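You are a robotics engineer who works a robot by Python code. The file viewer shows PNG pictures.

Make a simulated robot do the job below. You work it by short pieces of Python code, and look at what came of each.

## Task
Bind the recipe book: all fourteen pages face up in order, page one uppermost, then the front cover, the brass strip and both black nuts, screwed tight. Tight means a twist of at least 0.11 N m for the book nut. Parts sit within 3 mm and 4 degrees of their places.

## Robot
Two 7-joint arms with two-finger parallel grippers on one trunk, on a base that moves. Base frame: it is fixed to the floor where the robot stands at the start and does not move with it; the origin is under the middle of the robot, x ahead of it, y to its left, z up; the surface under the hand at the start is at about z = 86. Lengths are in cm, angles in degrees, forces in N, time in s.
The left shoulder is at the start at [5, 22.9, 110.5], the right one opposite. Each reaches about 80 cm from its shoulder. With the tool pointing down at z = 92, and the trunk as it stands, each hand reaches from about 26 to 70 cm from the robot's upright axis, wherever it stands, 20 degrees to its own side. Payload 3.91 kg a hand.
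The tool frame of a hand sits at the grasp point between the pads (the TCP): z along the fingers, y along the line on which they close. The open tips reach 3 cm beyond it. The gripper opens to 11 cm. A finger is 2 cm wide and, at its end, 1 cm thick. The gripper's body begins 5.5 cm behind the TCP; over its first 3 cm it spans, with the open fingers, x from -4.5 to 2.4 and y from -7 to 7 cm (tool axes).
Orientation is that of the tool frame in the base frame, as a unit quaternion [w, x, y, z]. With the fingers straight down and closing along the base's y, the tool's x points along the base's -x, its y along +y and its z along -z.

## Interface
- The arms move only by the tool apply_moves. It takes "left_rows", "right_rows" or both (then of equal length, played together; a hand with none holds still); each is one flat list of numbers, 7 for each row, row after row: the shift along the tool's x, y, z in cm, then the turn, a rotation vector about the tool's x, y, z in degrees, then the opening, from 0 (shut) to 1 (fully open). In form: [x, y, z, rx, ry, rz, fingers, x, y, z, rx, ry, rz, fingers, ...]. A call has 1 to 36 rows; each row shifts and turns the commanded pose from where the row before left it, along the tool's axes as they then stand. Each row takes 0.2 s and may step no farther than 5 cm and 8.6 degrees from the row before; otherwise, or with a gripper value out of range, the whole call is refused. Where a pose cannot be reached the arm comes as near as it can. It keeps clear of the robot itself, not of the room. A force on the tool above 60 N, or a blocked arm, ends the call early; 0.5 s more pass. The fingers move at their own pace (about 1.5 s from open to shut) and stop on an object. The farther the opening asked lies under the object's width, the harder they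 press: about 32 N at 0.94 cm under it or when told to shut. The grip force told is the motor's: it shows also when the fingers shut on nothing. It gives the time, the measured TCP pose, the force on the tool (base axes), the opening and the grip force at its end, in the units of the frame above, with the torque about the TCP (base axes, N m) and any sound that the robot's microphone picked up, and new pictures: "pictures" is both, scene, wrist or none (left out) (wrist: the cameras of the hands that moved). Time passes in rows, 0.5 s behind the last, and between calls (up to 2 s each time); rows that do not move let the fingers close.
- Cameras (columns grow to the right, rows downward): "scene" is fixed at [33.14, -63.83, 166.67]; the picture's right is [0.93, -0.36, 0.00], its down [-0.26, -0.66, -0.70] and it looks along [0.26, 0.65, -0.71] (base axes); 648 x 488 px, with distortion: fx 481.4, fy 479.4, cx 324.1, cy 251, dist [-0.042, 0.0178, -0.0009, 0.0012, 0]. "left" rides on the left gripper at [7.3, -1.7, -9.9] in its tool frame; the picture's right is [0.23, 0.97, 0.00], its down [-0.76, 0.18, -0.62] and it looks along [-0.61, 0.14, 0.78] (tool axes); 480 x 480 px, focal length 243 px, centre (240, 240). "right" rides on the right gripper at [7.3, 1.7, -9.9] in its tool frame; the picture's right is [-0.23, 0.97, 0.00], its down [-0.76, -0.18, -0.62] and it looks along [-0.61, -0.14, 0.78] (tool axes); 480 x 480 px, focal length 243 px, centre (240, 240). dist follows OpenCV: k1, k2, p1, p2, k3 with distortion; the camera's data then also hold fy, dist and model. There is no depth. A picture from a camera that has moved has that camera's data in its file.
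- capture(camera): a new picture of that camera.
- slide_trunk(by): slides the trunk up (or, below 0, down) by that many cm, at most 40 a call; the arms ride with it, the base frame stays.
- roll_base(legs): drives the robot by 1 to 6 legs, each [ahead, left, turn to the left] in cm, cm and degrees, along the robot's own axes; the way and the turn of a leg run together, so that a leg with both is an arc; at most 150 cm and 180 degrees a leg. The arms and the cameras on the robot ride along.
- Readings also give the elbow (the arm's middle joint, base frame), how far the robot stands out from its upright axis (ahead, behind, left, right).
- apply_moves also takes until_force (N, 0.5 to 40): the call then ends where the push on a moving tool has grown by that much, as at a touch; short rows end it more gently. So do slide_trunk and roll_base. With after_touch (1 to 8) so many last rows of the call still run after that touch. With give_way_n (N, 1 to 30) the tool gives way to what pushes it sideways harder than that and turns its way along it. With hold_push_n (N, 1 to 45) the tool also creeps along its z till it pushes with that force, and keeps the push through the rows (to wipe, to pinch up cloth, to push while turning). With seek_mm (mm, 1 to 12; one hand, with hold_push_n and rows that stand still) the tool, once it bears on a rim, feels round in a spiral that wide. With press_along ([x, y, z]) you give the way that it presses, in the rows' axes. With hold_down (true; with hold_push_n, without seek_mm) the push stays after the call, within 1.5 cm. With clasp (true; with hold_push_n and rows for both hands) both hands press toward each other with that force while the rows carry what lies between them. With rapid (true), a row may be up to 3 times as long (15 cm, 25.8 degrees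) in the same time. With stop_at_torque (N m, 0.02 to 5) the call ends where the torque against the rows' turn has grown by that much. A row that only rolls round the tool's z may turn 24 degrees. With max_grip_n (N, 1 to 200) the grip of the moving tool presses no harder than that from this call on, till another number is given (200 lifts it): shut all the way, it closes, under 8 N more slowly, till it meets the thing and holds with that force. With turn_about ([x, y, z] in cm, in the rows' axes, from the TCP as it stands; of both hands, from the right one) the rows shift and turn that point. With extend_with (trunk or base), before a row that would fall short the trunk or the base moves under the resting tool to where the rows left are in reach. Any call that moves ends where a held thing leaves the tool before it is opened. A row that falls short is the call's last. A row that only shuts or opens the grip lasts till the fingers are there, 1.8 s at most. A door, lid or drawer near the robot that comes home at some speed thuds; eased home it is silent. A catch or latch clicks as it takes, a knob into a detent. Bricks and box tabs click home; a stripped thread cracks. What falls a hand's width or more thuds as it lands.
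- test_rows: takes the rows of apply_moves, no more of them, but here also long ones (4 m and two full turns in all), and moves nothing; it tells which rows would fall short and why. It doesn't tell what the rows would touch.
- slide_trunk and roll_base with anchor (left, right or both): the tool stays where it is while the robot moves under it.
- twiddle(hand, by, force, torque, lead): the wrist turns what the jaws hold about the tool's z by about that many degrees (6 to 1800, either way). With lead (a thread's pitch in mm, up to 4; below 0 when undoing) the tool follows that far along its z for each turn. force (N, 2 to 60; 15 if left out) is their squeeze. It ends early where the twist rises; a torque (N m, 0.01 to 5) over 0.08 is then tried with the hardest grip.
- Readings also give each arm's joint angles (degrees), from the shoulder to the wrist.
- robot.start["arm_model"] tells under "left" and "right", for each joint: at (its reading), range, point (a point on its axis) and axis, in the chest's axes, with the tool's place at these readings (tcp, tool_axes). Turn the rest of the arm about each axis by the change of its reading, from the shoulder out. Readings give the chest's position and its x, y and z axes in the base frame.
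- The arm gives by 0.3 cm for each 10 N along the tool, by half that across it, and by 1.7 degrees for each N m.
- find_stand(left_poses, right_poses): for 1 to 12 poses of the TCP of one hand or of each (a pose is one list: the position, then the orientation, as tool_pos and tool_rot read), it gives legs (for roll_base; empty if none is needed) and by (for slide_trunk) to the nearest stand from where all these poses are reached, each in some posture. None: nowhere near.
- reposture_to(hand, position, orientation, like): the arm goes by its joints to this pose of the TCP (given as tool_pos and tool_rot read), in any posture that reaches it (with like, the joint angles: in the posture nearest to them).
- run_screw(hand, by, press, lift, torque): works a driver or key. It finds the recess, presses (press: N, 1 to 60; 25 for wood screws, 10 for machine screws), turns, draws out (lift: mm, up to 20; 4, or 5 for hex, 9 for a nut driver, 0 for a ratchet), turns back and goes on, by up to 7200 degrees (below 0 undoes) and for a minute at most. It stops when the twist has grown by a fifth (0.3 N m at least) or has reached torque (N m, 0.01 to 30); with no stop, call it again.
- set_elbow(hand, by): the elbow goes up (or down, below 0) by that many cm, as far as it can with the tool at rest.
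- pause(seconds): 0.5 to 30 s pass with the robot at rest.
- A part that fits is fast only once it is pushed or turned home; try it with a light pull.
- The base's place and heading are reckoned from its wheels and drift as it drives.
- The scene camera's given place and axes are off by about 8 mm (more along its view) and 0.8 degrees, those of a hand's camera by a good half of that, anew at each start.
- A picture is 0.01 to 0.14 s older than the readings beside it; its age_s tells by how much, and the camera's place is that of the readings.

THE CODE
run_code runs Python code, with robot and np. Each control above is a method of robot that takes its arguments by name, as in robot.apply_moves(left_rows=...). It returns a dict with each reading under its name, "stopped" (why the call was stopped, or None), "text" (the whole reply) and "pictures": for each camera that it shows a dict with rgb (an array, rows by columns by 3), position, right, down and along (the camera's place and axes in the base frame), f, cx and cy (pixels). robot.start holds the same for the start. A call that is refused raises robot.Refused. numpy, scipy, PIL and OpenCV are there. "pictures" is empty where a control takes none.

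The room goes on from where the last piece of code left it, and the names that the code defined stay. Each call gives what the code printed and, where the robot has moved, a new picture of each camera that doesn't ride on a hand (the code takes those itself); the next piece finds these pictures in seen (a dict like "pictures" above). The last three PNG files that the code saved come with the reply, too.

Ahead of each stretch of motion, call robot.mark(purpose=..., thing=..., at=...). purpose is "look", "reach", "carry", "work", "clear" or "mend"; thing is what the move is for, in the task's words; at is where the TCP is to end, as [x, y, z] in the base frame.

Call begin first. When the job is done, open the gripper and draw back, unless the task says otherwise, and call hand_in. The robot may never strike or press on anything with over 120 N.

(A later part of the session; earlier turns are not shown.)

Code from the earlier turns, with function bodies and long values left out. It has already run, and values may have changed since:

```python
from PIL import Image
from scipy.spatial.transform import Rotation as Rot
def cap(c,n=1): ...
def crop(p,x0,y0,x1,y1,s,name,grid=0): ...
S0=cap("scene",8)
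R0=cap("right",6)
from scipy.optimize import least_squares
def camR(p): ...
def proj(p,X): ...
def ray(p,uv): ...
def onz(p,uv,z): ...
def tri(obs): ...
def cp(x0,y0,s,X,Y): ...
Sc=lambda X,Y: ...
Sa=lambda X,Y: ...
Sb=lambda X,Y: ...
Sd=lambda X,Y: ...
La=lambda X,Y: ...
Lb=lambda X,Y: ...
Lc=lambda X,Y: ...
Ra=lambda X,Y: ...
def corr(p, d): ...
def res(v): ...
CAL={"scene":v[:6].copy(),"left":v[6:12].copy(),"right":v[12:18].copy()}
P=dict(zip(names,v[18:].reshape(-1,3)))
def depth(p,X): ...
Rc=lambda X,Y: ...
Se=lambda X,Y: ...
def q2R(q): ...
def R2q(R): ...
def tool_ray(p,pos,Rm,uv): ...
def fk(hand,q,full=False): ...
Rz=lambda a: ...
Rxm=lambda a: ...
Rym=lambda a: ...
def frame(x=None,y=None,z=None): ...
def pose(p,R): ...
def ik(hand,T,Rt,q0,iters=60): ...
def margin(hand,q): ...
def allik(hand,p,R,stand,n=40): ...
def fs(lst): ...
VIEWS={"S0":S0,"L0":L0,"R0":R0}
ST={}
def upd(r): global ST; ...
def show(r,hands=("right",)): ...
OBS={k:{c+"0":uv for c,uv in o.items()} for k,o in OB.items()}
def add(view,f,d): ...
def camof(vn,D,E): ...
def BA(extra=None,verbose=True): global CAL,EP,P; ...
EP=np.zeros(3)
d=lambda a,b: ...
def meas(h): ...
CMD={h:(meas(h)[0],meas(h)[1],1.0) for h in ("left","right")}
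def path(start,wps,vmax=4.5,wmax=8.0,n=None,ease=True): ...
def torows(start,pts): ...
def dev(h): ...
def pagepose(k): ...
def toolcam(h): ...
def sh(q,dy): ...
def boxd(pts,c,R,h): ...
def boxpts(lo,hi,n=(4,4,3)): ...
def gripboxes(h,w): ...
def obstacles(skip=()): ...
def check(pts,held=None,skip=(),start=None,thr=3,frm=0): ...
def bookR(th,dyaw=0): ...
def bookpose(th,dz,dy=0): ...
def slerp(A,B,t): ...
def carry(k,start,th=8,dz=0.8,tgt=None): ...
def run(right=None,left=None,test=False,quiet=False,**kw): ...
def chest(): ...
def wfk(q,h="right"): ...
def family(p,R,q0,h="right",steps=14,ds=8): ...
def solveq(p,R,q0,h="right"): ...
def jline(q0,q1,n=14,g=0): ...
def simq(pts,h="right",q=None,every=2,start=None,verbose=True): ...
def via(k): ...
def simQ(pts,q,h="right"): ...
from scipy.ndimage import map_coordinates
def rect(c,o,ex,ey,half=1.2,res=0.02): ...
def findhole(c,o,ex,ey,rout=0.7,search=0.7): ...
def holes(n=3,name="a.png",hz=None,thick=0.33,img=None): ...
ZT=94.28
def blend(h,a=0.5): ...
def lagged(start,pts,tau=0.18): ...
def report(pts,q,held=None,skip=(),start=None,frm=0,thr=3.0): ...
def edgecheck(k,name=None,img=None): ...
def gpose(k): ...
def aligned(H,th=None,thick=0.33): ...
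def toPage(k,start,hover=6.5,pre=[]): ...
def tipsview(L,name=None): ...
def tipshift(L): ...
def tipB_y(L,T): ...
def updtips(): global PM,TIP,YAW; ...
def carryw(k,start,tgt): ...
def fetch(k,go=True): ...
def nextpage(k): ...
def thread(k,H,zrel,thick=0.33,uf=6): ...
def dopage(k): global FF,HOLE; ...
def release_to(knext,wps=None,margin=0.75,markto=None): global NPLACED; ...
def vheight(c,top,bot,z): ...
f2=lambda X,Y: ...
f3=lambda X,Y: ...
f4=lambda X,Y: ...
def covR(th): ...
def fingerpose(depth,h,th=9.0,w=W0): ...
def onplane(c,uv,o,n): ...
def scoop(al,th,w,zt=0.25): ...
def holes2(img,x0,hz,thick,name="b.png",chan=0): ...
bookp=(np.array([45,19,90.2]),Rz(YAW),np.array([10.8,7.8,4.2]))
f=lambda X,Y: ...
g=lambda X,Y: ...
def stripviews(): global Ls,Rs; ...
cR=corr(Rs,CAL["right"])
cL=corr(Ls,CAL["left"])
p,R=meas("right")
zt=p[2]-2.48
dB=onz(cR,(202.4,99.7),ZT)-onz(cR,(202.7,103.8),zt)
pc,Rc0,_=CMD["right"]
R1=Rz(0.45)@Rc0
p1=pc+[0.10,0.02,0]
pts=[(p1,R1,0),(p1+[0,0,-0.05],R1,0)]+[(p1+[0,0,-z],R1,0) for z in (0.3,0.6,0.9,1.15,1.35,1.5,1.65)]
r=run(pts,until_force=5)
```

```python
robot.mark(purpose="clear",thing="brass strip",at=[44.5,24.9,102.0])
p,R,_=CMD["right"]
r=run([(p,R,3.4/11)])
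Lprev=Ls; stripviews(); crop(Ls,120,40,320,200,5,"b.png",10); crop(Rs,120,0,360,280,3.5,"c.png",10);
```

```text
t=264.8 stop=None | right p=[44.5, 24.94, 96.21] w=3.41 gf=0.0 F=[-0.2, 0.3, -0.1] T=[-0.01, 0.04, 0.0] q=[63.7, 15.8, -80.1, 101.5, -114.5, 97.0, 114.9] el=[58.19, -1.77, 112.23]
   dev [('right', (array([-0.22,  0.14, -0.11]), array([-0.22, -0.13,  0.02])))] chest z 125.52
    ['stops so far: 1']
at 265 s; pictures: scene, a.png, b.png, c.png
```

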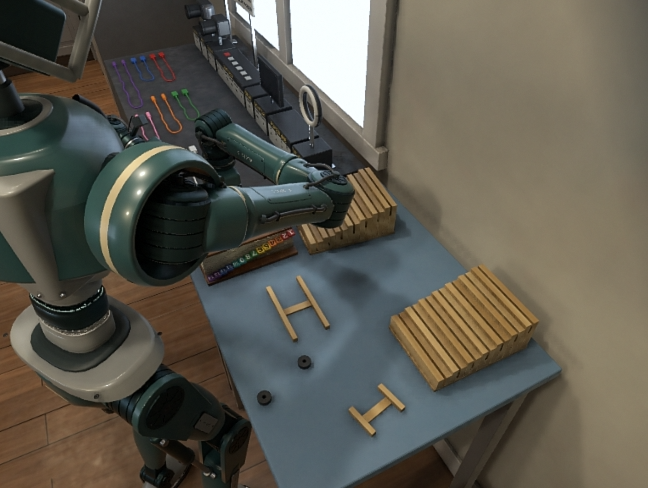

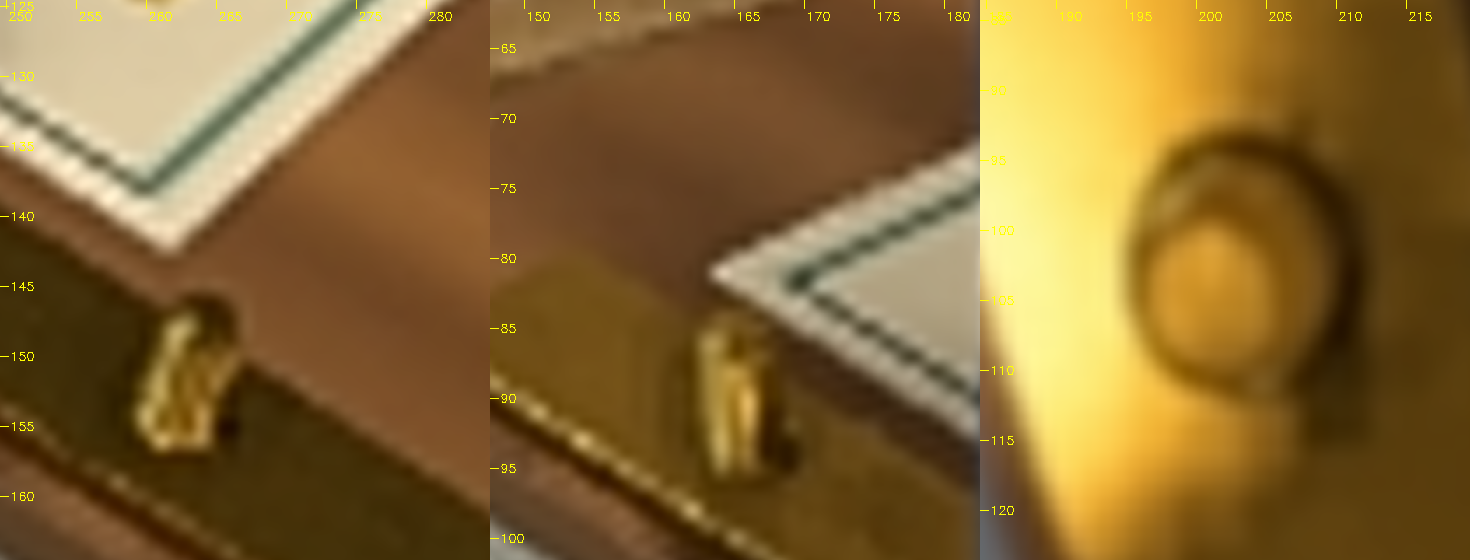

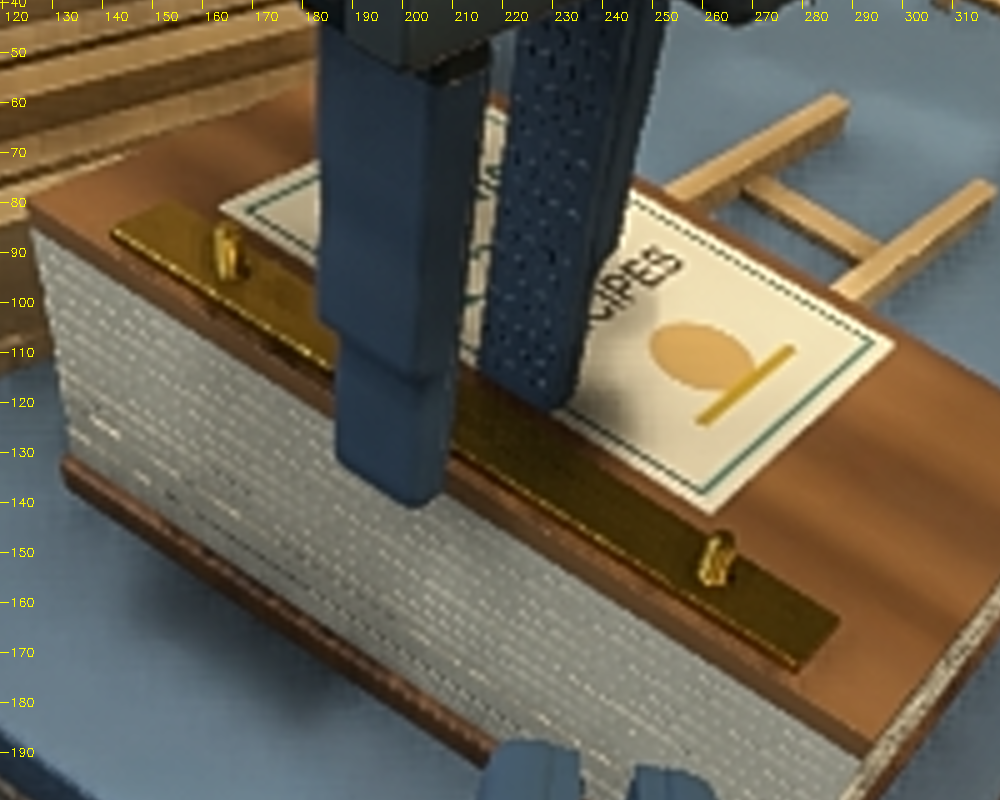

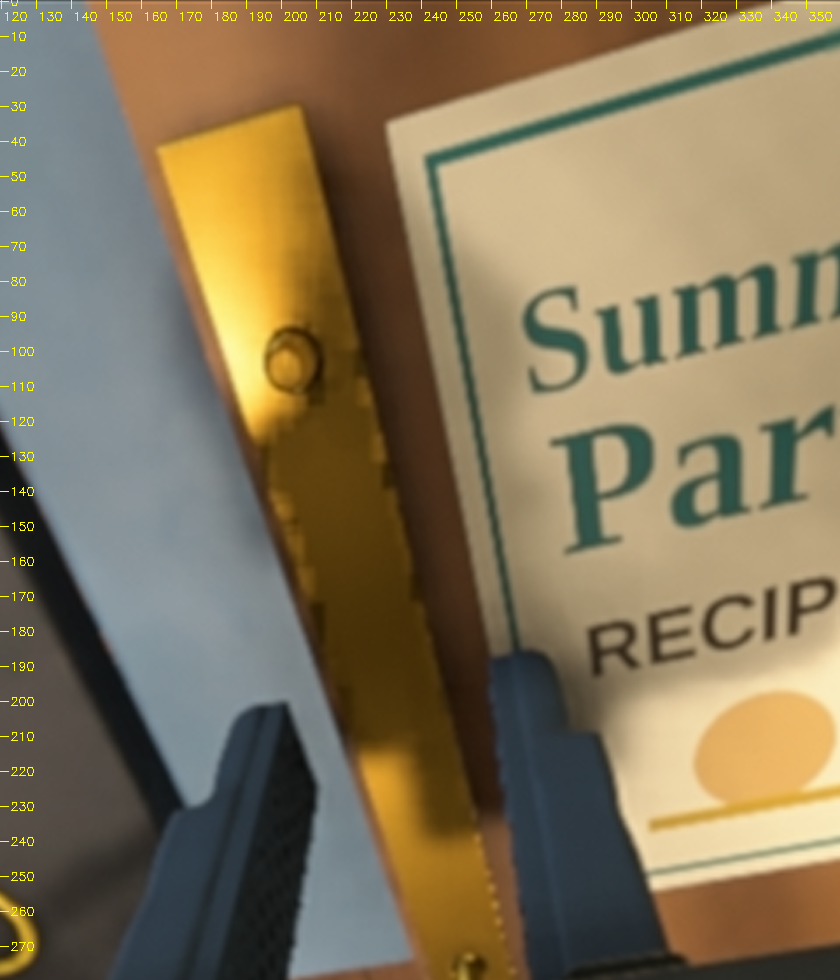

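```python
VIEWS["RT"]=Rs; VIEWS["LT"]=Ls
N1=P["nut1"].copy(); N2=P["nut2"].copy()
D=np.array([-10.6,2.75,0]); RN=Rz(15)@frame(x=[1,0,0],z=[0,0,-1])
blend("right",0.6); p,R,g=CMD["right"]
tgt=np.array([N2[0],N2[1],96.0])-D
pts=path(CMD["right"],[(p+[0,0,4],R,g,0.6,0.6),(np.array([56,7,100.]),slerp(R,RN,0.5),4.5/11,2.5),(tgt,RN,4.5/11,0)])
report(pts,ST["right_joint angles"]); t=run(pts,test=True)
robot.mark(purpose="reach",thing="first black nut",at=[float(N2[0]),float(N2[1]),89.5])
r=run(pts)
B=Rz(38.7); leg=B.T@D; print(leg)
r=upd(robot.roll_base(legs=[[float(leg[0]),float(leg[1]),0.0]],anchor="left")); print(r["text"])
CMD["right"]=(*meas("right"),4.5/11); CMD["left"]=(*meas("left"),0.05)
VIEWS["RN2"]=cap("right",4); VIEWS["LO2"]=cap("left",4)
crop(VIEWS["RN2"],60,0,420,300,3,"a.png",10); crop(VIEWS["LO2"],60,0,400,280,3,"b.png",10);
```

```text
14 {}
    [  47.   16.  -81.  102. -114.   57.   51.] [  67.  109.  -71.  135. -102.  101.  116.] [ 3. 10.  3.  6.  2.  7.  8.] J6min 57.0 0.0
14 rows: every row is in reach
t=268.1 stop=None | right p=[58.72, -18.8, 96.03] w=4.51 gf=0.1 F=[-0.1, -0.1, -0.7] T=[0.04, 0.01, -0.05] q=[50.0, 109.6, -83.4, 132.0, -102.6, 58.0, 50.4] el=[46.48, -41.02, 131.05]
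   dev [('right', (array([ 0.09, -0.09,  0.03]), array([ 0.16, -0.33,  0.17])))] chest z 125.64
    ['stops so far: 1']
[-6.55  8.77  0.  ]
clock: 271.1
left_tool_pos: [32.92, 36.0, 98.48]
left_tool_rot: [0.26, 0.73, -0.382, 0.504]
left_wrist_force: [-0.6, 0.0, 0.0]
left_ft_torque: [0.03, 0.01, 0.0]
left_gripper_width: 0.48
left_finger_force: 0.1
left_joint angles: [63.8, 48.7, -91.7, 95.3, -30.1, 40.6, -95.8]
left_elbow: [-5.12, 54.36, 115.69]
right_tool_pos: [47.84, -15.9, 96.01]
right_tool_rot: [-0.001, 0.991, 0.131, 0.003]
right_wrist_force: [-0.4, -0.3, -0.6]
right_ft_torque: [0.03, 0.01, 0.03]
right_gripper_width: 4.51
right_finger_force: 0.0
right_joint angles: [50.0, 109.5, -83.4, 132.0, -102.7, 58.2, 50.5]
right_elbow: [35.24, -38.04, 130.58]
trunk travel left (down, up): [-47.5, 2.8]
robot x, y, heading: [3.79, 3.78, 38.7]
stands out: [49.2, 29.5, 51.2, 58.7]
chest position: [3.65, 3.83, 125.37]
chest axes: [[0.7818, 0.6235, 0.0001], [-0.6235, 0.7818, -0.0003], [-0.0002, 0.0002, 1.0]]
stops so far: 1
at 271 s; pictures: scene, a.png, b.png
```

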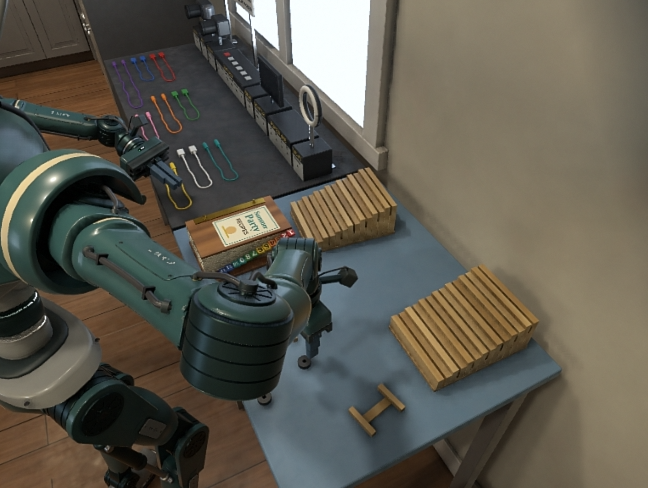

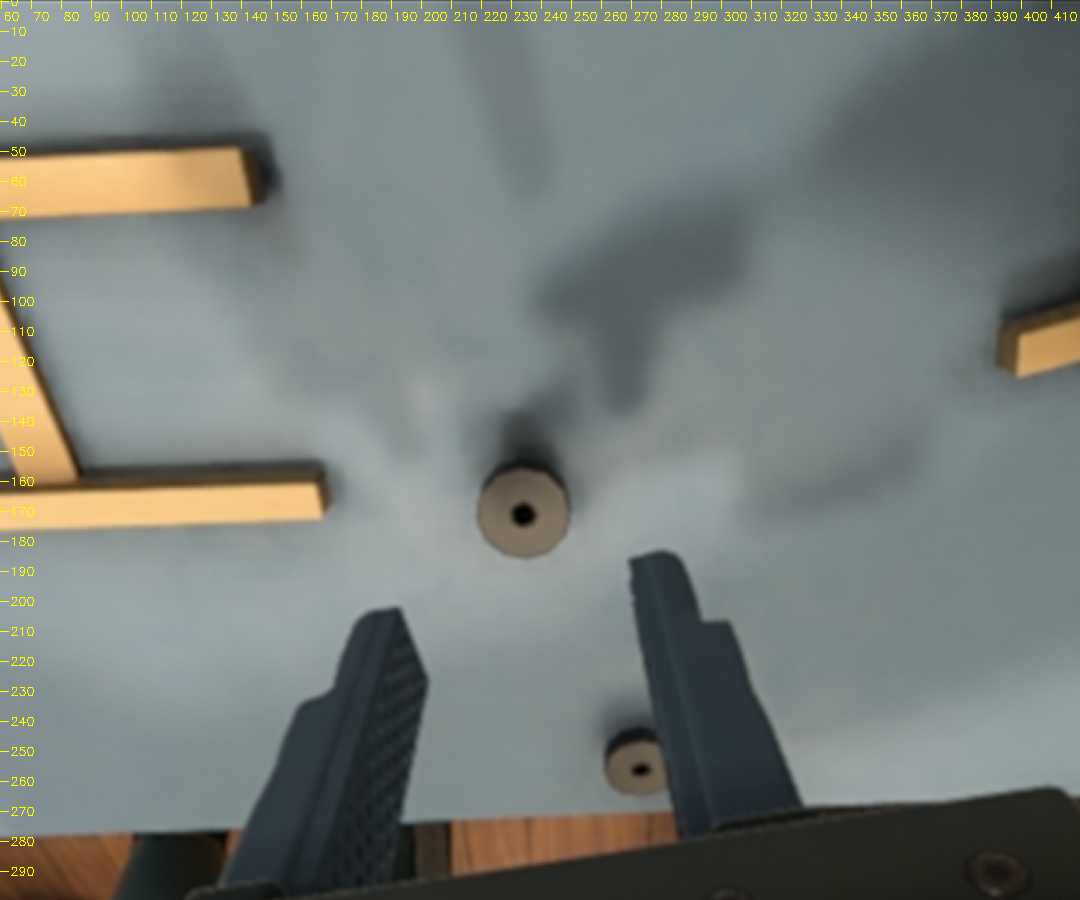

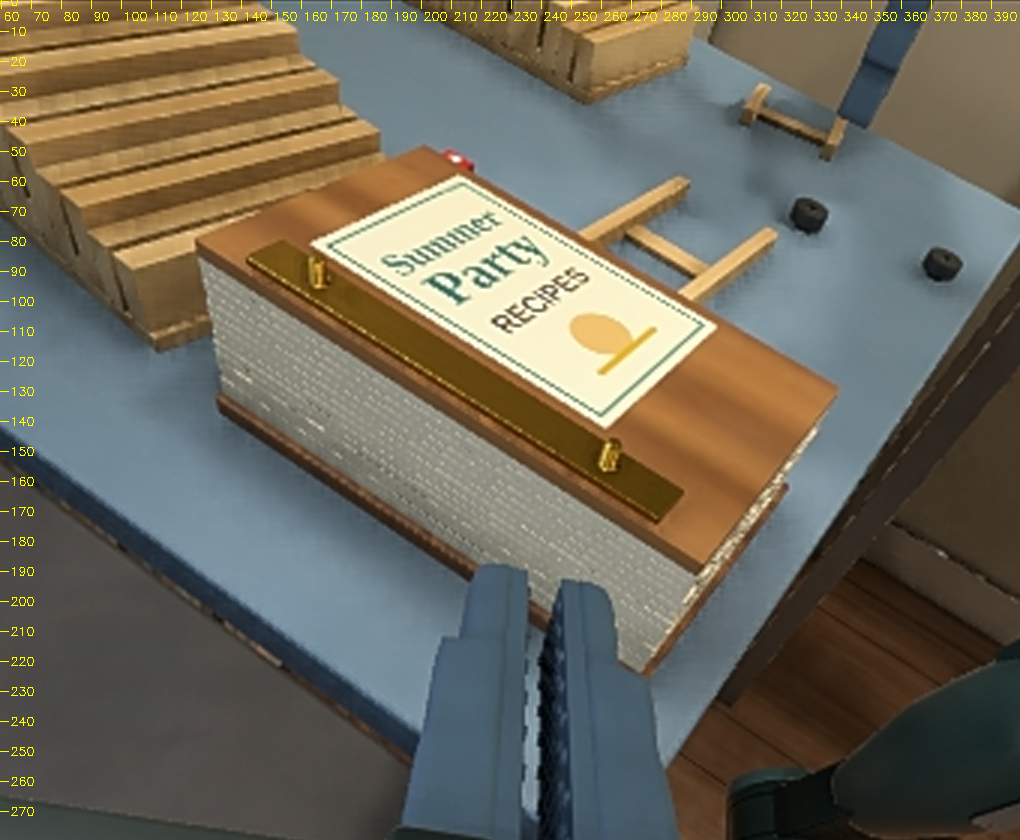

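```python
a=crop(VIEWS["LN"],55,178,99,218,12,None,5); b=crop(VIEWS["RN2"],212,148,256,188,12,None,5)
Image.fromarray((255*(np.hstack([a,b])/255)**0.6).astype(np.uint8)).save("a.png")
cR=corr(VIEWS["RN2"],CAL["right"]); f=lambda X,Y:cp(60,0,3,X,Y)
for z in (87.0,87.2,87.4):
    print(z,onz(cR,f(524,514),z),np.linalg.norm(onz(cR,f(479,518),z)-onz(cR,f(569,508),z)).round(2),np.linalg.norm(onz(cR,f(512,515),z)-onz(cR,f(536,513),z)).round(2),"nut1",onz(cR,f(641,770),z))
print("batten corners",[onz(cR,f(*a),86.98) for a in [(241,149),(252,205),(317,483),(324,518),(1017,334),(1019,377)]])
cN=corr(VIEWS["LN"],CAL["left"]); cS=corr(S0,CAL["scene"])
print(tri([(cN,(73.3,200.5)),(cS,OBS["nut1"]["S0"]),(camof("R0",CAL,EP),OBS["nut1"]["R0"])]))
```

```text
87.0 [ 47.86 -16.01  87.  ] 2.5 0.66 nut1 [ 38.59 -20.35  87.  ]
87.2 [ 47.95 -16.01  87.2 ] 2.47 0.66 nut1 [ 38.77 -20.31  87.2 ]
87.4 [ 48.03 -16.01  87.4 ] 2.45 0.65 nut1 [ 38.94 -20.27  87.4 ]
batten corners [array([55.56, -9.93, 86.98]), array([54.6 , -9.96, 86.98]), array([ 48.52, -10.43,  86.98]), array([ 47.54, -10.48,  86.98]), array([ 52.72, -27.63,  86.98]), array([ 51.79, -28.1 ,  86.98])]
(array([ 38.94, -20.3 ,  86.99]), [[-1.1, -1.8], [0.4, -0.2], [0.2, 0.8]])
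at 271 s; pictures: a.png
```

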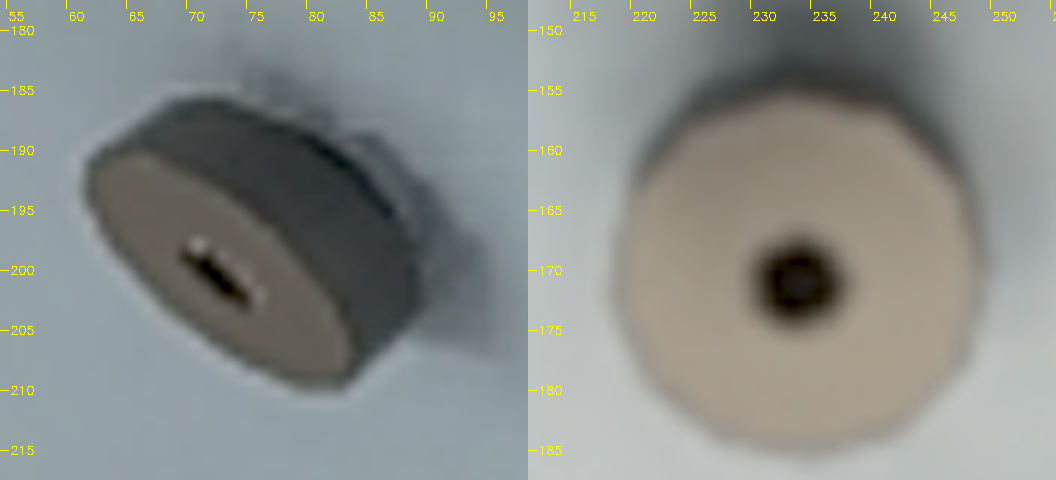

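```python
f=lambda X,Y:cp(55,178,12,X,Y)
print(vheight(cN,f(135,152),f(200,97),87.1),vheight(cN,f(355,370),f(421,312),87.1))
N2=np.array([47.91,-16.01,87.1])+0.12*RN[:,1]*-1
pg=np.array([N2[0],N2[1],86.33+3])
pts=path(CMD["right"],[(pg,RN,3.8/11,0,0.45)]); pts+=[pts[-1],(pg,RN,0.0)]
r=run(pts)
VIEWS["RG2"]=cap("right",4); crop(VIEWS["RG2"],160,140,300,280,6,"a.png",10);
```

```text
(array([ 37.92, -19.71,  87.1 ]), np.float64(0.74), np.float64(0.48)) (array([ 40.25, -19.72,  87.1 ]), np.float64(0.81), np.float64(0.14))
t=273.1 stop=None | right p=[47.8, -15.97, 89.23] w=2.45 gf=32.2 F=[0.4, -0.1, -0.2] T=[0.01, -0.02, 0.01] q=[44.9, 100.6, -89.9, 125.2, -112.7, 50.1, 56.5] el=[39.08, -36.57, 128.3]
   dev [('right', (array([-0.08, -0.08, -0.1 ]), array([-0.11, -0.01, -0.05])))] chest z 125.37
    ['stops so far: 1']
at 273 s; pictures: scene, a.png
```

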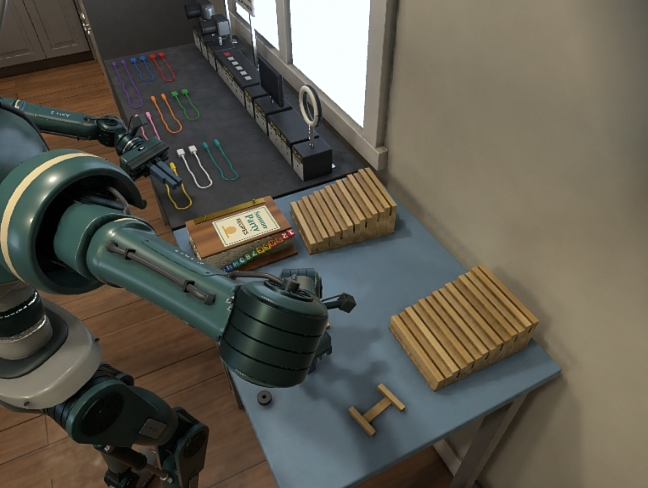

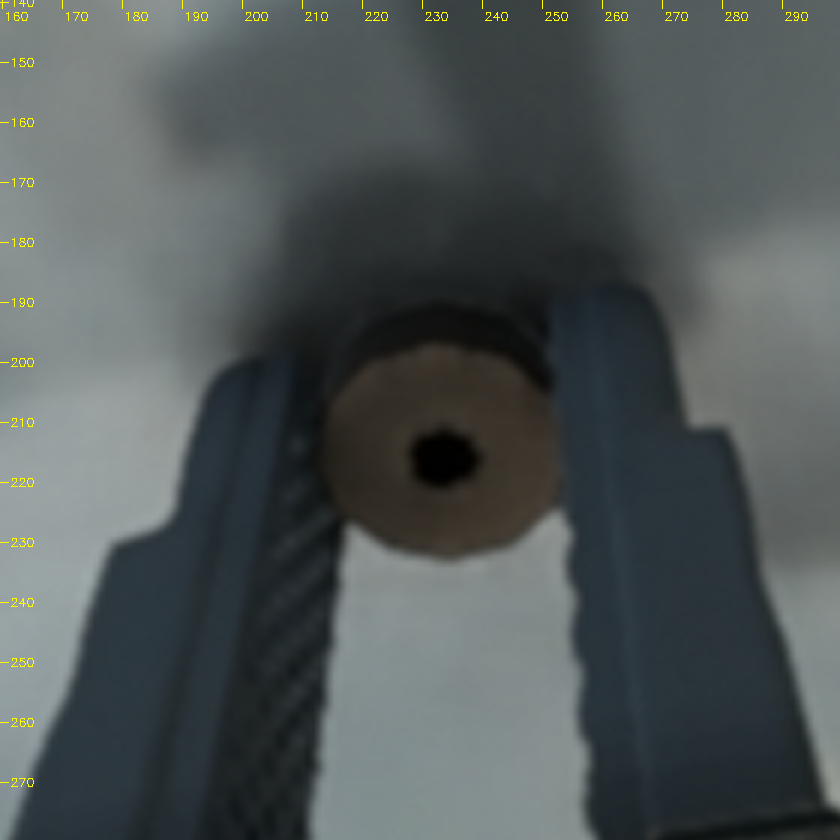

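```python
cR=corr(VIEWS["RG2"],CAL["right"]); p,R=meas("right"); NUT=R.T@(onz(cR,(233.3,215.9),87.0)-p); print("nut in tool",NUT)
RB=Rz(35)@frame(x=[1,0,0],z=[0,0,-1])
hov=np.array([50.35,25.42,ZT+2.7+3.25])
pts=path(CMD["right"],[(pg+[0,0,2],RN,0,0.3,0.5),(np.array([50,-4,99.]),slerp(RN,RB,0.3),0,2),(hov+[0,0,1.5],RB,0,0.6),(hov,RB,0,0,0.4)])
report(pts,ST["right_joint angles"]); NP=boxpts((-1.3,-1.3,2.2),(1.3,1.3,3.3),(2,2,2)); print(min(boxd(p_+NP@R_.T,*bookp).min() for p_,R_,g_ in lagged(CMD["right"],pts)))
robot.mark(purpose="carry",thing="first black nut",at=[50.35,25.42,97.0])
r=run(pts)
def nutviews(lc):
    global Ls,Rs
    Ls=cap("left",4); Rs=cap("right",4)
    a=crop(Ls,lc[0]-35,lc[1]-60,lc[0]+35,lc[1]+25,10,None,5); b=crop(Rs,195,160,280,245,10,None,5)
    Image.fromarray((255*(np.hstack([a,b])/255)**0.75).astype(np.uint8)).save("a.png")
nutviews((165,85)); print(r["text"].split("\n")[-3:])
```

```text
nut in tool [-0.21  0.    2.23]
13 {('grip', 'table'): (0.6, 0)}
    [  45.   29.  -90.   88. -113.   50.   55.] [  72.  102.  -70.  130. -102.   97.   67.] [3. 9. 5. 9. 3. 9. 3.] J6min 50.0 0.0
2.5729745621926723
t=276.0 stop=None | right p=[50.29, 25.28, 100.25] w=2.45 gf=31.6 F=[-0.7, -0.1, 0.6] T=[-0.01, -0.02, -0.02] q=[71.2, 28.8, -74.7, 88.0, -106.5, 95.5, 60.0] el=[50.87, -4.44, 117.0]
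   dev [('right', (array([-0.06, -0.14,  0.02]), array([-0.36,  0.01, -0.2 ])))] chest z 125.54
    ['stops so far: 1']
['chest position: [3.74, 3.78, 125.54]', 'chest axes: [[0.7819, 0.6235, -0.0001], [-0.6235, 0.7819, 0.0], [0.0001, 0.0, 1.0]]', 'stops so far: 1']
at 276 s; pictures: scene, a.png
```

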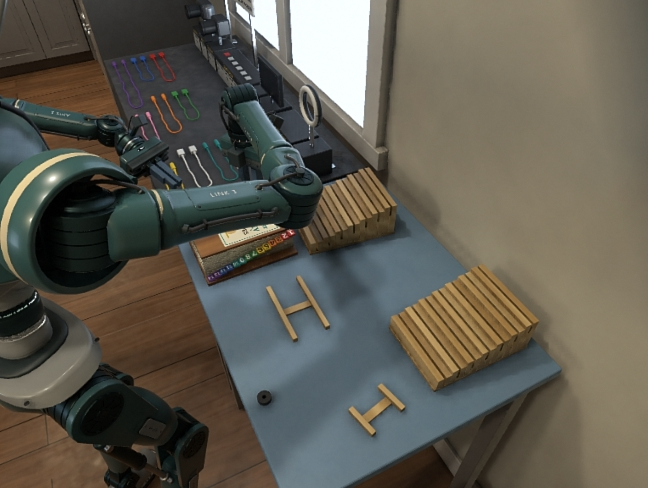

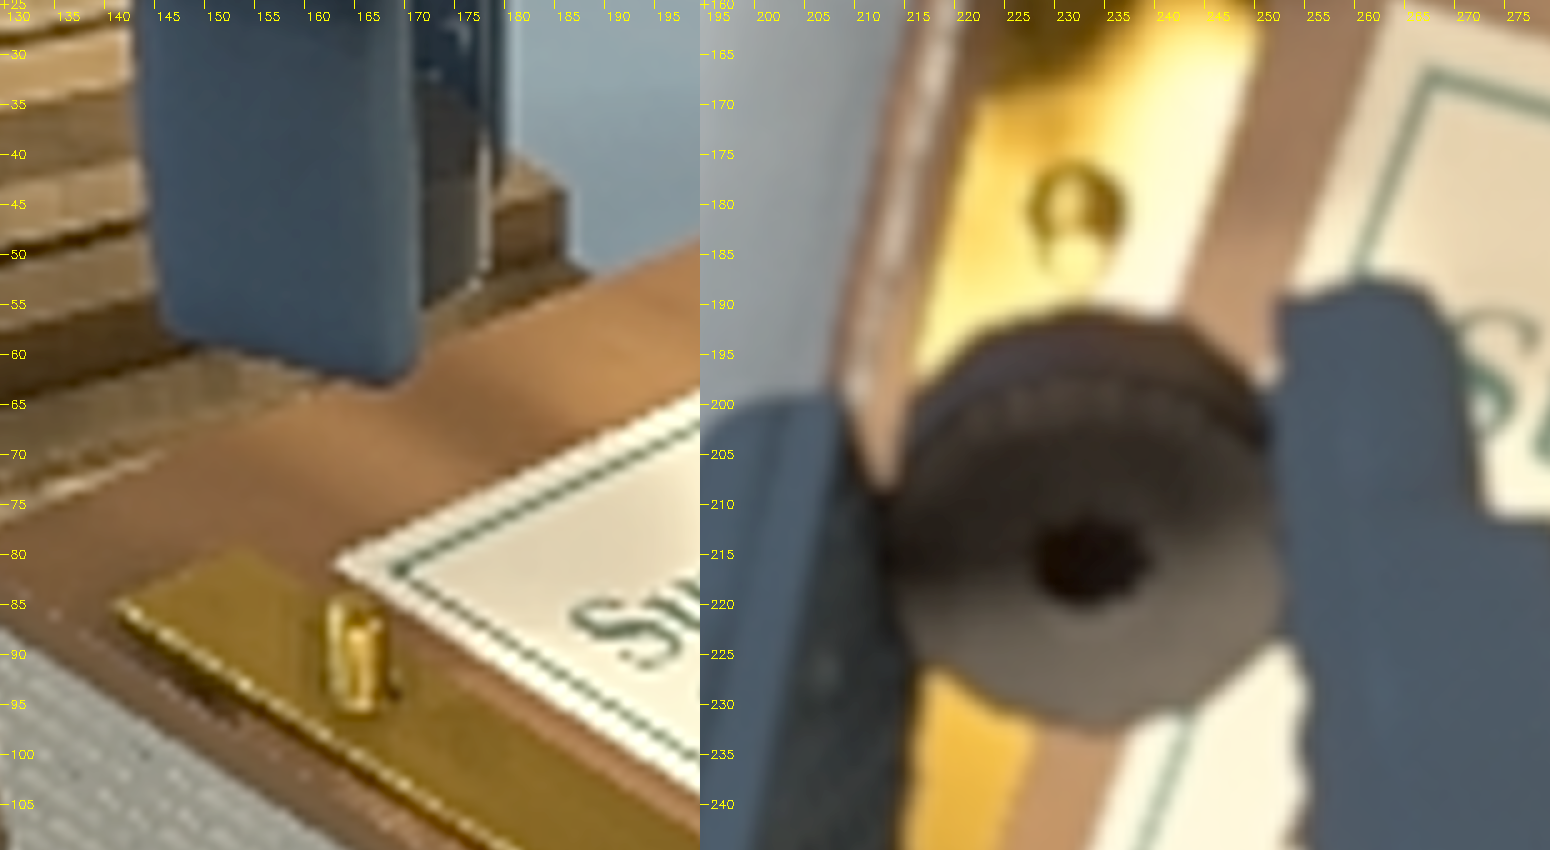

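```python
TC=toolcam("right")
print(tri([(sh(TC,5.5),(326,174)),(sh(TC,1.23),(252.5,189.3))]),tri([(sh(TC,-5.5),(144.5,212.5)),(sh(TC,-1.23),(208.3,198.8))]))
print("tips predicted",proj(TC,[[1,1.4,3],[1,-1.4,3],[-1,-1.4,3]]),"open",proj(TC,[[1,5.67,3],[1,-5.67,3],[-1,-5.67,3]]))
cR=corr(Rs,CAL["right"]); p,R=meas("right")
tip=onz(cR,(232.0,185.7),ZT); base=onz(cR,(232.2,180.6),93.3); nut=onz(cR,(233.5,215.7),p[2]-2.23)
print("tip",tip,"base",base,"nut",nut,"diff",tip-nut,"in tool",R.T@(tip-p),R.T@(nut-p),"tilt",R[:2,2])
cL=corr(Ls,CAL["left"]); print("left: tip",onz(cL,(164.6,85.3),ZT)); print("finger edges predicted",proj(cL,[p+R@np.array([x,-2.23,3]) for x in (1,-1)]), "nut rim",proj(cL,[nut+R@np.array([-1.25,0,z]) for z in (0,0.8)]))
```

```text
(array([1.01, 0.27, 3.16]), [[0.0, 0.0], [-0.0, -0.0]]) (array([ 0.97, -0.03,  3.18]), [[-0.1, -0.2], [0.1, 0.2]])
tips predicted [[250.94 191.11]
 [205.74 200.44]
 [215.18 226.69]] open [[324.94 175.82]
 [141.34 213.75]
 [155.13 238.05]]
tip [50.44 25.4  94.28] base [50.38 25.39 93.3 ] nut [50.39 25.19 98.02] diff [ 0.05  0.21 -3.74] in tool [ 0.21 -0.04  5.97] [0.04 0.12 2.23] tilt [-0.   -0.01]
left: tip [50.49 25.21 94.28]
finger edges predicted [[145.59  61.91]
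 [169.36  68.16]] nut rim [[177.45  46.17]
 [177.6   56.32]]
at 276 s; pictures: none, as the robot has not moved
```

```python
rr_=robot.capture(camera="right"); print(rr_["right_tool_pos"],rr_["right_tool_rot"],ST["right_tool_pos"],ST["right_tool_rot"]); pc_=rr_["pictures"]["right"]
Rq=q2R(rr_["right_tool_rot"]); print(Rq.T@(pc_["position"]-np.array(rr_["right_tool_pos"])),[np.round(Rq.T@pc_[a],4).tolist() for a in ("right","down","along")])
NOM=dict(R0); NOM["position"]=np.array([7.3,1.7,-9.9]); NOM["right"]=np.array([-0.2268,0.9739,0]); NOM["along"]=np.array([-0.6063,-0.1412,0.7826]); NOM["down"]=np.cross(NOM["along"],NOM["right"])
TC=corr(NOM,CAL["right"]); print(TC["position"])
print(tri([(sh(TC,5.5),(326,174)),(sh(TC,1.23),(252.5,189.3))]),tri([(sh(TC,-5.5),(144.5,212.5)),(sh(TC,-1.23),(208.3,198.8))]))
print("open tips",[onz(TC,a,3.0) for a in [(326,174),(144.5,212.5),(156.5,235.5)]])
z=rr_["right_tool_pos"][2]
print("nut",onz(TC,(233.5,215.7),2.23),"tip",onz(TC,(232.0,185.7),z-ZT),"base",onz(TC,(232.2,180.6),z-93.3))
print("nut rim",[onz(TC,a,2.23) for a in [(233.5,197.3),(234.3,232.8),(213.6,216)]])
```

```text
Traceback (most recent call last):
  File "code94", line 2, in <module>
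    rr_=robot.capture(camera="right"); print(rr_["right_tool_pos"],rr_["right_tool_rot"],ST["right_tool_pos"],ST["right_tool_rot"]); pc_=rr_["pictures"]["right"]
                                             ~~~^^^^^^^^^^^^^^^^^^
KeyError: 'right_tool_pos'
at 276 s; pictures: none, as the robot has not moved
```

```python
import inspect
print(CMD["right"], meas("right"))
print(CAL)
```

```text
(array([ 50.35,  25.42, 100.23]), array([[ 0.82,  0.57,  0.  ],
       [ 0.57, -0.82,  0.  ],
       [ 0.  ,  0.  , -1.  ]]), 0.0) (array([ 50.29,  25.28, 100.25]), array([[ 0.82,  0.57, -0.  ],
       [ 0.57, -0.82, -0.01],
       [-0.  ,  0.01, -1.  ]]))
{'scene': array([ 0.79,  0.36,  1.39,  0.45, -0.26,  0.25]), 'left': array([ 0.26, -0.14, -0.16, -0.22, -0.03,  0.05]), 'right': array([ 0.51, -0.02, -0.44,  0.3 ,  0.01, -0.17])}
at 276 s; pictures: none, as the robot has not moved
```

```python
nutviews((165,85))
Image.fromarray(np.hstack([Ls["rgb"],Rs["rgb"]]).astype(np.uint8)).save("b.png")
print(robot.start["arm_model"]["right"])
print(ST)
```

```text
{'at': [106.54, 42.56, -64.15, 118.54, -59.07, 114.75, -94.11], 'range': [[-66.0, 170.0], [-23.0, 147.0], [-147.0, 147.0], [2.0, 144.0], [-164.0, 164.0], [-115.0, 115.0], [-172.0, 172.0]], 'point': [[5.0, -16.46, 0.0], [5.0, -22.9, 0.0], [11.57, -29.19, 1.95], [27.81, -42.54, 7.68], [30.12, -34.4, 12.64], [31.47, -15.93, 21.19], [31.47, -15.93, 15.69]], 'axis': [[0.0, -1.0, 0.0], [0.2848, 0.0, -0.9586], [0.7061, -0.6763, 0.2098], [-0.5389, -0.3211, 0.7788], [0.0661, 0.9055, 0.4191], [-0.9973, 0.0729, -0.0001], [0.0002, 0.0005, -1.0]], 'slides': [False, False, False, False, False, False, False], 'tcp': [31.47, -15.92, 2.19], 'tool_axes': [[-1.0, 0.0013, -0.0002], [0.0013, 1.0, 0.0005], [0.0002, 0.0005, -1.0]]}
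{'stopped': None, 'clock': 276.0, 'left_tool_pos': [32.92, 36.0, 98.48], 'left_tool_rot': [0.26, 0.73, -0.383, 0.503], 'left_wrist_force': [0.5, 0.6, 0.0], 'left_ft_torque': [0.01, 0.02, 0.03], 'left_gripper_width': 0.48, 'left_finger_force': 0.1, 'left_joint angles': [63.7, 48.6, -91.7, 95.2, -30.1, 40.6, -95.9], 'left_elbow': [-5.12, 54.36, 115.69], 'right_tool_pos': [50.29, 25.28, 100.25], 'right_tool_rot': [0.003, 0.954, 0.299, -0.001], 'right_wrist_force': [-0.7, -0.1, 0.6], 'right_ft_torque': [-0.01, -0.02, -0.02], 'right_gripper_width': 2.45, 'right_finger_force': 31.6, 'right_joint angles': [71.2, 28.8, -74.7, 88.0, -106.5, 95.5, 60.0], 'right_elbow': [50.87, -4.44, 117.0], "right joints allow a turn about the tool's z of": [120.0, -230.0], 'trunk travel left (down, up)': [-47.5, 2.8], 'robot x, y, heading': [3.77, 3.79, 38.7], 'stands out': [59.9, 29.5, 51.2, 43.0], 'chest position': [3.74, 3.78, 125.54], 'chest axes': [[0.7819, 0.6235, -0.0001], [-0.6235, 0.7819, 0.0], [0.0001, 0.0, 1.0]], 'stops so far': 1}
at 276 s; pictures: a.png, b.png
```

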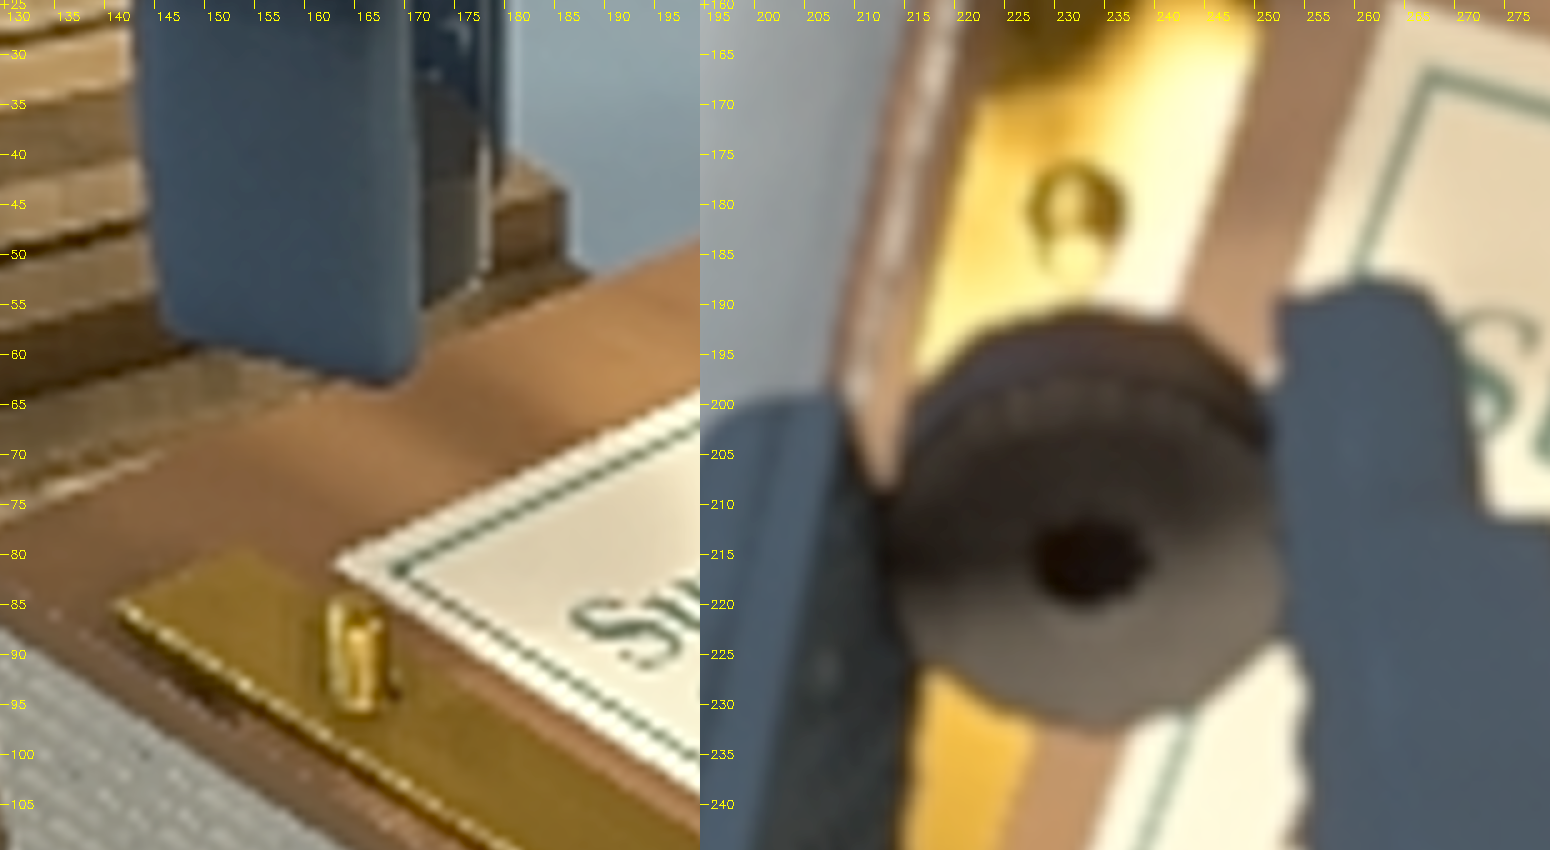

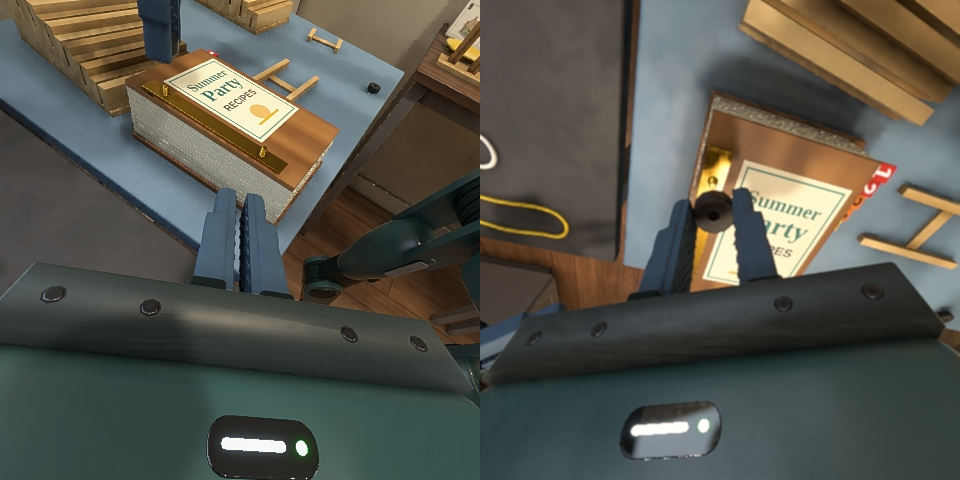

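```python
def nomcam(h):
    s=1 if h=="right" else -1
    pos=np.array([7.3,1.7*s,-9.9]); 
    rr=np.array([-1.7*s,7.3,0]); rr/=np.linalg.norm(rr)
    al=np.array([-0.61,-0.14*s,0.78]); al-=rr*(al@rr); al/=np.linalg.norm(al)
    dn=np.cross(al,rr)
    c=dict(Rs); c.update(position=pos,right=rr,down=dn,along=al); return c
NC=corr(nomcam("right"),CAL["right"]); TC=toolcam("right")
print({k:np.round(NC[k],3) for k in("position","right","down","along")}); print({k:np.round(TC[k],3) for k in("position","right","down","along")})
p,R=meas("right")
for c in (NC,TC):
    n=onz(c,(233.5,215.7),2.23); t=onz(c,(232.0,185.7),p[2]-94.28); s=onz(c,(232.2,180.6),p[2]-93.3)
    print("nut",n,"tip",t,"striphole",s,"world d",R@(t-n))
# left camera: where's the finger and the post
Lc=corr(Ls,CAL["left"])
print(proj(Lc,np.array([[50.41,25.48,94.28],[50.41,25.48,93.3],[38.42,24.31,94.28]])))
```

```text
{'position': array([  7.47,   2.26, -10.23]), 'right': array([-0.23,  0.97,  0.  ]), 'down': array([-0.76, -0.17, -0.62]), 'along': array([-0.61, -0.14,  0.78])}
{'position': array([  7.62,   2.32, -10.04]), 'right': array([-0.23,  0.97,  0.  ]), 'down': array([-0.76, -0.17, -0.62]), 'along': array([-0.6 , -0.14,  0.78])}
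nut [-0.25  0.05  2.23] tip [-0.04 -0.09  5.97] striphole [-0.09 -0.12  6.95] world d [ 0.08  0.21 -3.74]
nut [0.04 0.12 2.23] tip [ 0.21 -0.04  5.97] striphole [ 0.16 -0.07  6.95] world d [ 0.05  0.21 -3.74]
[[163.03  86.46]
 [163.62  96.1 ]
 [261.58 148.84]]
at 276 s; pictures: none, as the robot has not moved
```

```python
p0,R0,g0=CMD["right"]
xy=p0[:2]+np.array([0.06,0.20])
robot.mark(purpose="carry",thing="black nut onto the far post",at=[float(xy[0]),float(xy[1]),97.0])
zs=[99.9,99.35,98.8,98.35,98.0,97.75]+list(np.arange(97.6,96.35,-0.12))
fr=[0.3,0.7,1.0]+[1]*30
pts=[(np.r_[p0[:2]+(xy-p0[:2])*fr[i],z],R0,0.0) for i,z in enumerate(zs)]
r=run(right=pts,until_force=3)
print(r["text"])
nutviews((165,85))
```

```text
t=278.3 stop=stopped in row 9 (right hand): the force on the tool changed by as much as was asked; the commanded pose now lies on the row's line, as far along as the tool got | right p=[50.43, 25.62, 97.51] w=2.45 gf=31.9 F=[0.5, 1.0, 0.5] T=[0.02, -0.01, 0.01] q=[69.1, 28.1, -75.9, 86.0, -108.4, 92.7, 59.0] el=[50.54, -4.46, 116.09]
   dev [('right', (array([0., 0., 0.]), array([0., 0., 0.])))] chest z 125.54
    ['stops so far: 1', "stopped in row 9 (right hand): the force on the tool changed by as much as was asked; the commanded pose now lies on the row's line, as far along as the tool got"]
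clock: 278.3
left_tool_pos: [32.91, 35.99, 98.47]
left_tool_rot: [0.261, 0.729, -0.383, 0.504]
left_wrist_force: [0.1, 0.7, -0.1]
left_ft_torque: [0.01, -0.02, 0.02]
left_gripper_width: 0.48
left_finger_force: 0.1
left_joint angles: [63.7, 48.6, -91.7, 95.2, -30.1, 40.6, -95.9]
left_elbow: [-5.12, 54.36, 115.69]
right_tool_pos: [50.43, 25.62, 97.51]
right_tool_rot: [0.002, 0.954, 0.299, -0.001]
right_wrist_force: [0.5, 1.0, 0.5]
right_ft_torque: [0.02, -0.01, 0.01]
right_gripper_width: 2.45
right_finger_force: 31.9
right_joint angles: [69.1, 28.1, -75.9, 86.0, -108.4, 92.7, 59.0]
right_elbow: [50.54, -4.46, 116.09]
right joints allow a turn about the tool's z of: [130.0, -230.0]
trunk travel left (down, up): [-47.6, 2.7]
robot x, y, heading: [3.77, 3.79, 38.7]
stands out: [60.1, 29.5, 51.2, 42.6]
chest position: [3.73, 3.78, 125.54]
chest axes: [[0.7818, 0.6235, 0.0001], [-0.6235, 0.7818, 0.0], [-0.0001, 0.0, 1.0]]
stops so far: 1
stopped in row 9 (right hand): the force on the tool changed by as much as was asked; the commanded pose now lies on the row's line, as far along as the tool got
at 278 s; pictures: scene, a.png
```

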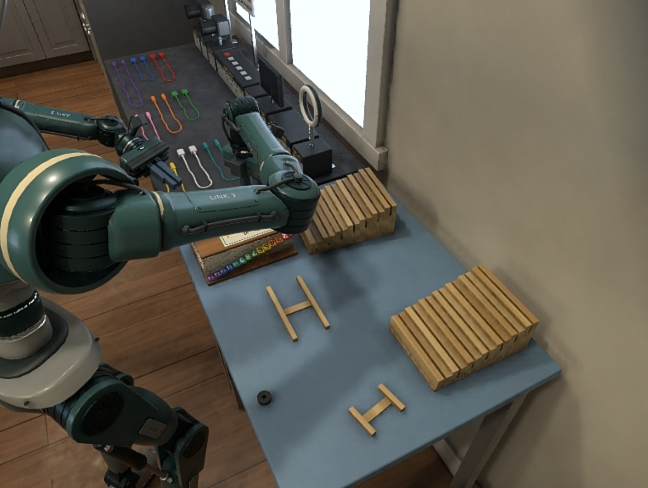

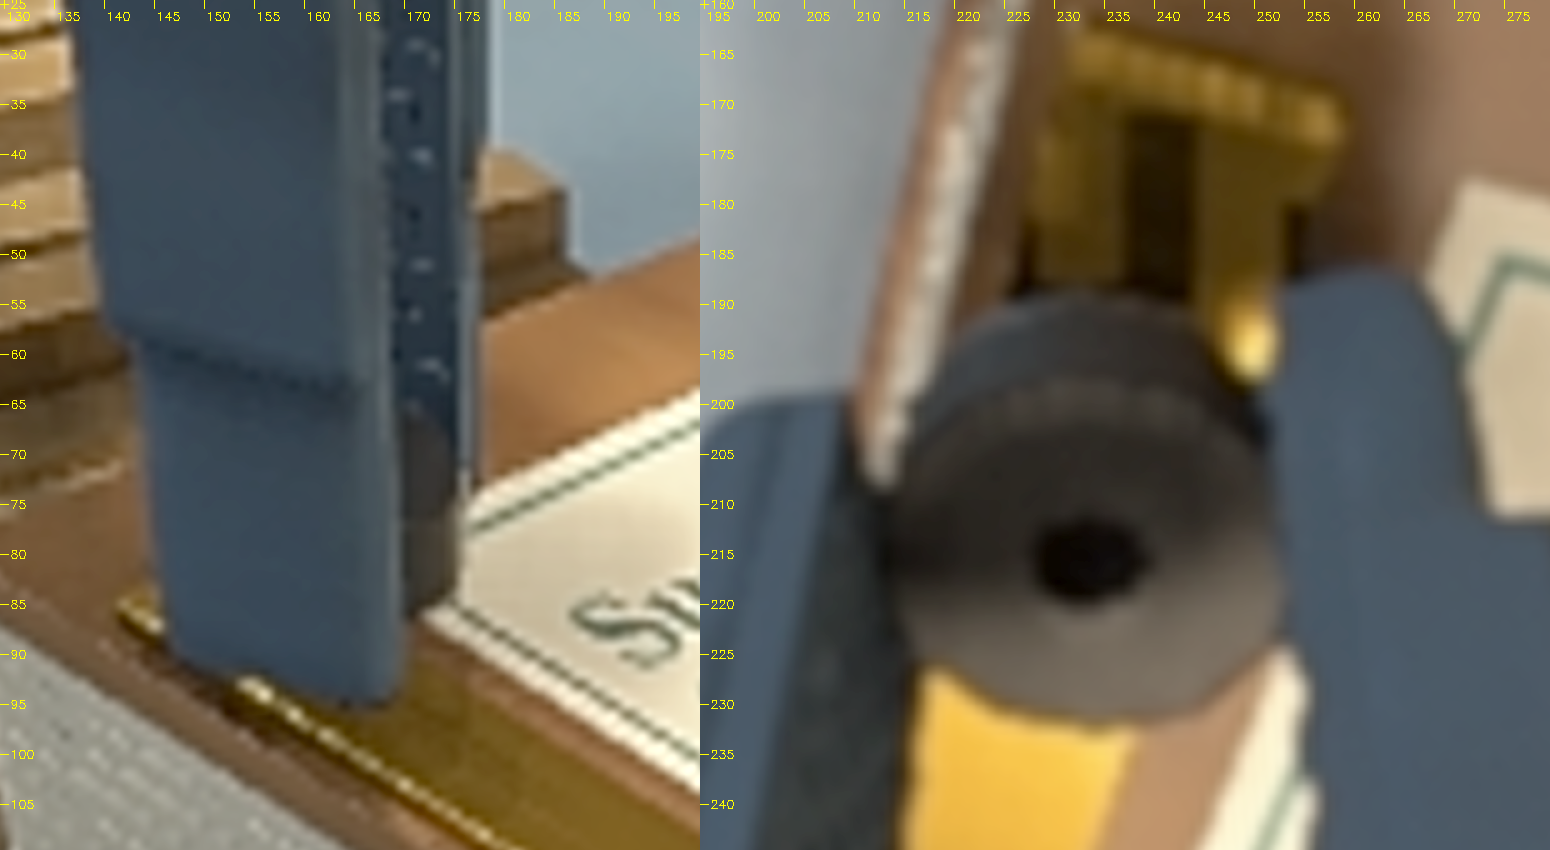

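```python
from scipy.ndimage import gaussian_filter
old=np.array(Image.open("b.png")).astype(float); oL,oR=old[:,:480],old[:,480:]
def regmove(img0,img1,c,zpl,mask0,d0):
    # c: camera in tool frame; plane at tool z=zpl in picture 0; finds tool shift d (tool axes)
    g0=gaussian_filter(img0.mean(2),0.8); g1=gaussian_filter(img1.mean(2),0.8)
    g0=g0-gaussian_filter(g0,5); g1=g1-gaussian_filter(g1,5)
    vs,us=np.nonzero(mask0); P=np.array([onz(c,(u,v),zpl) for u,v in zip(us,vs)]); a=g0[vs,us]
    def res(x):
        Q=(P-x[:3])@Rot.from_rotvec([0,0,x[4]]).as_matrix()
        uv=proj(c,Q); return map_coordinates(g1,[uv[:,1],uv[:,0]],order=1,mode="nearest")*x[3]-a
    s=least_squares(res,np.r_[d0,1,0],loss="soft_l1",f_scale=5); return s.x,np.abs(s.fun).mean(),np.abs(a).mean()
import cv2
m=np.zeros((480,480),np.uint8); cv2.fillPoly(m,[np.array([[285,168],[372,193],[345,240],[305,245],[290,205]])],1)
Rt=CMD["right"][1]
x,e,a=regmove(oR,Rs["rgb"].astype(float),NC,100.25-93.05,m>0,np.array([0.16,-0.13,2.74]))
print("tool shift",x,e,a,"world",Rt@x[:3])
n=onz(NC,(233.5,215.7),2.23); t=onz(NC,(232.0,185.7),5.97)
print("tip - nut now (tool)",t-x[:3]-n)
Image.fromarray(np.hstack([oR,Rs["rgb"]]).astype(np.uint8)).resize((1920,960),Image.LANCZOS).save("c.png")
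```

```text
tool shift [ 0.22 -0.22  2.75  1.03 -0.  ] 1.9961669267380662 16.33359846494998 world [ 0.05  0.3  -2.75]
tip - nut now (tool) [-0.02  0.07  0.99]
at 278 s; pictures: c.png
```

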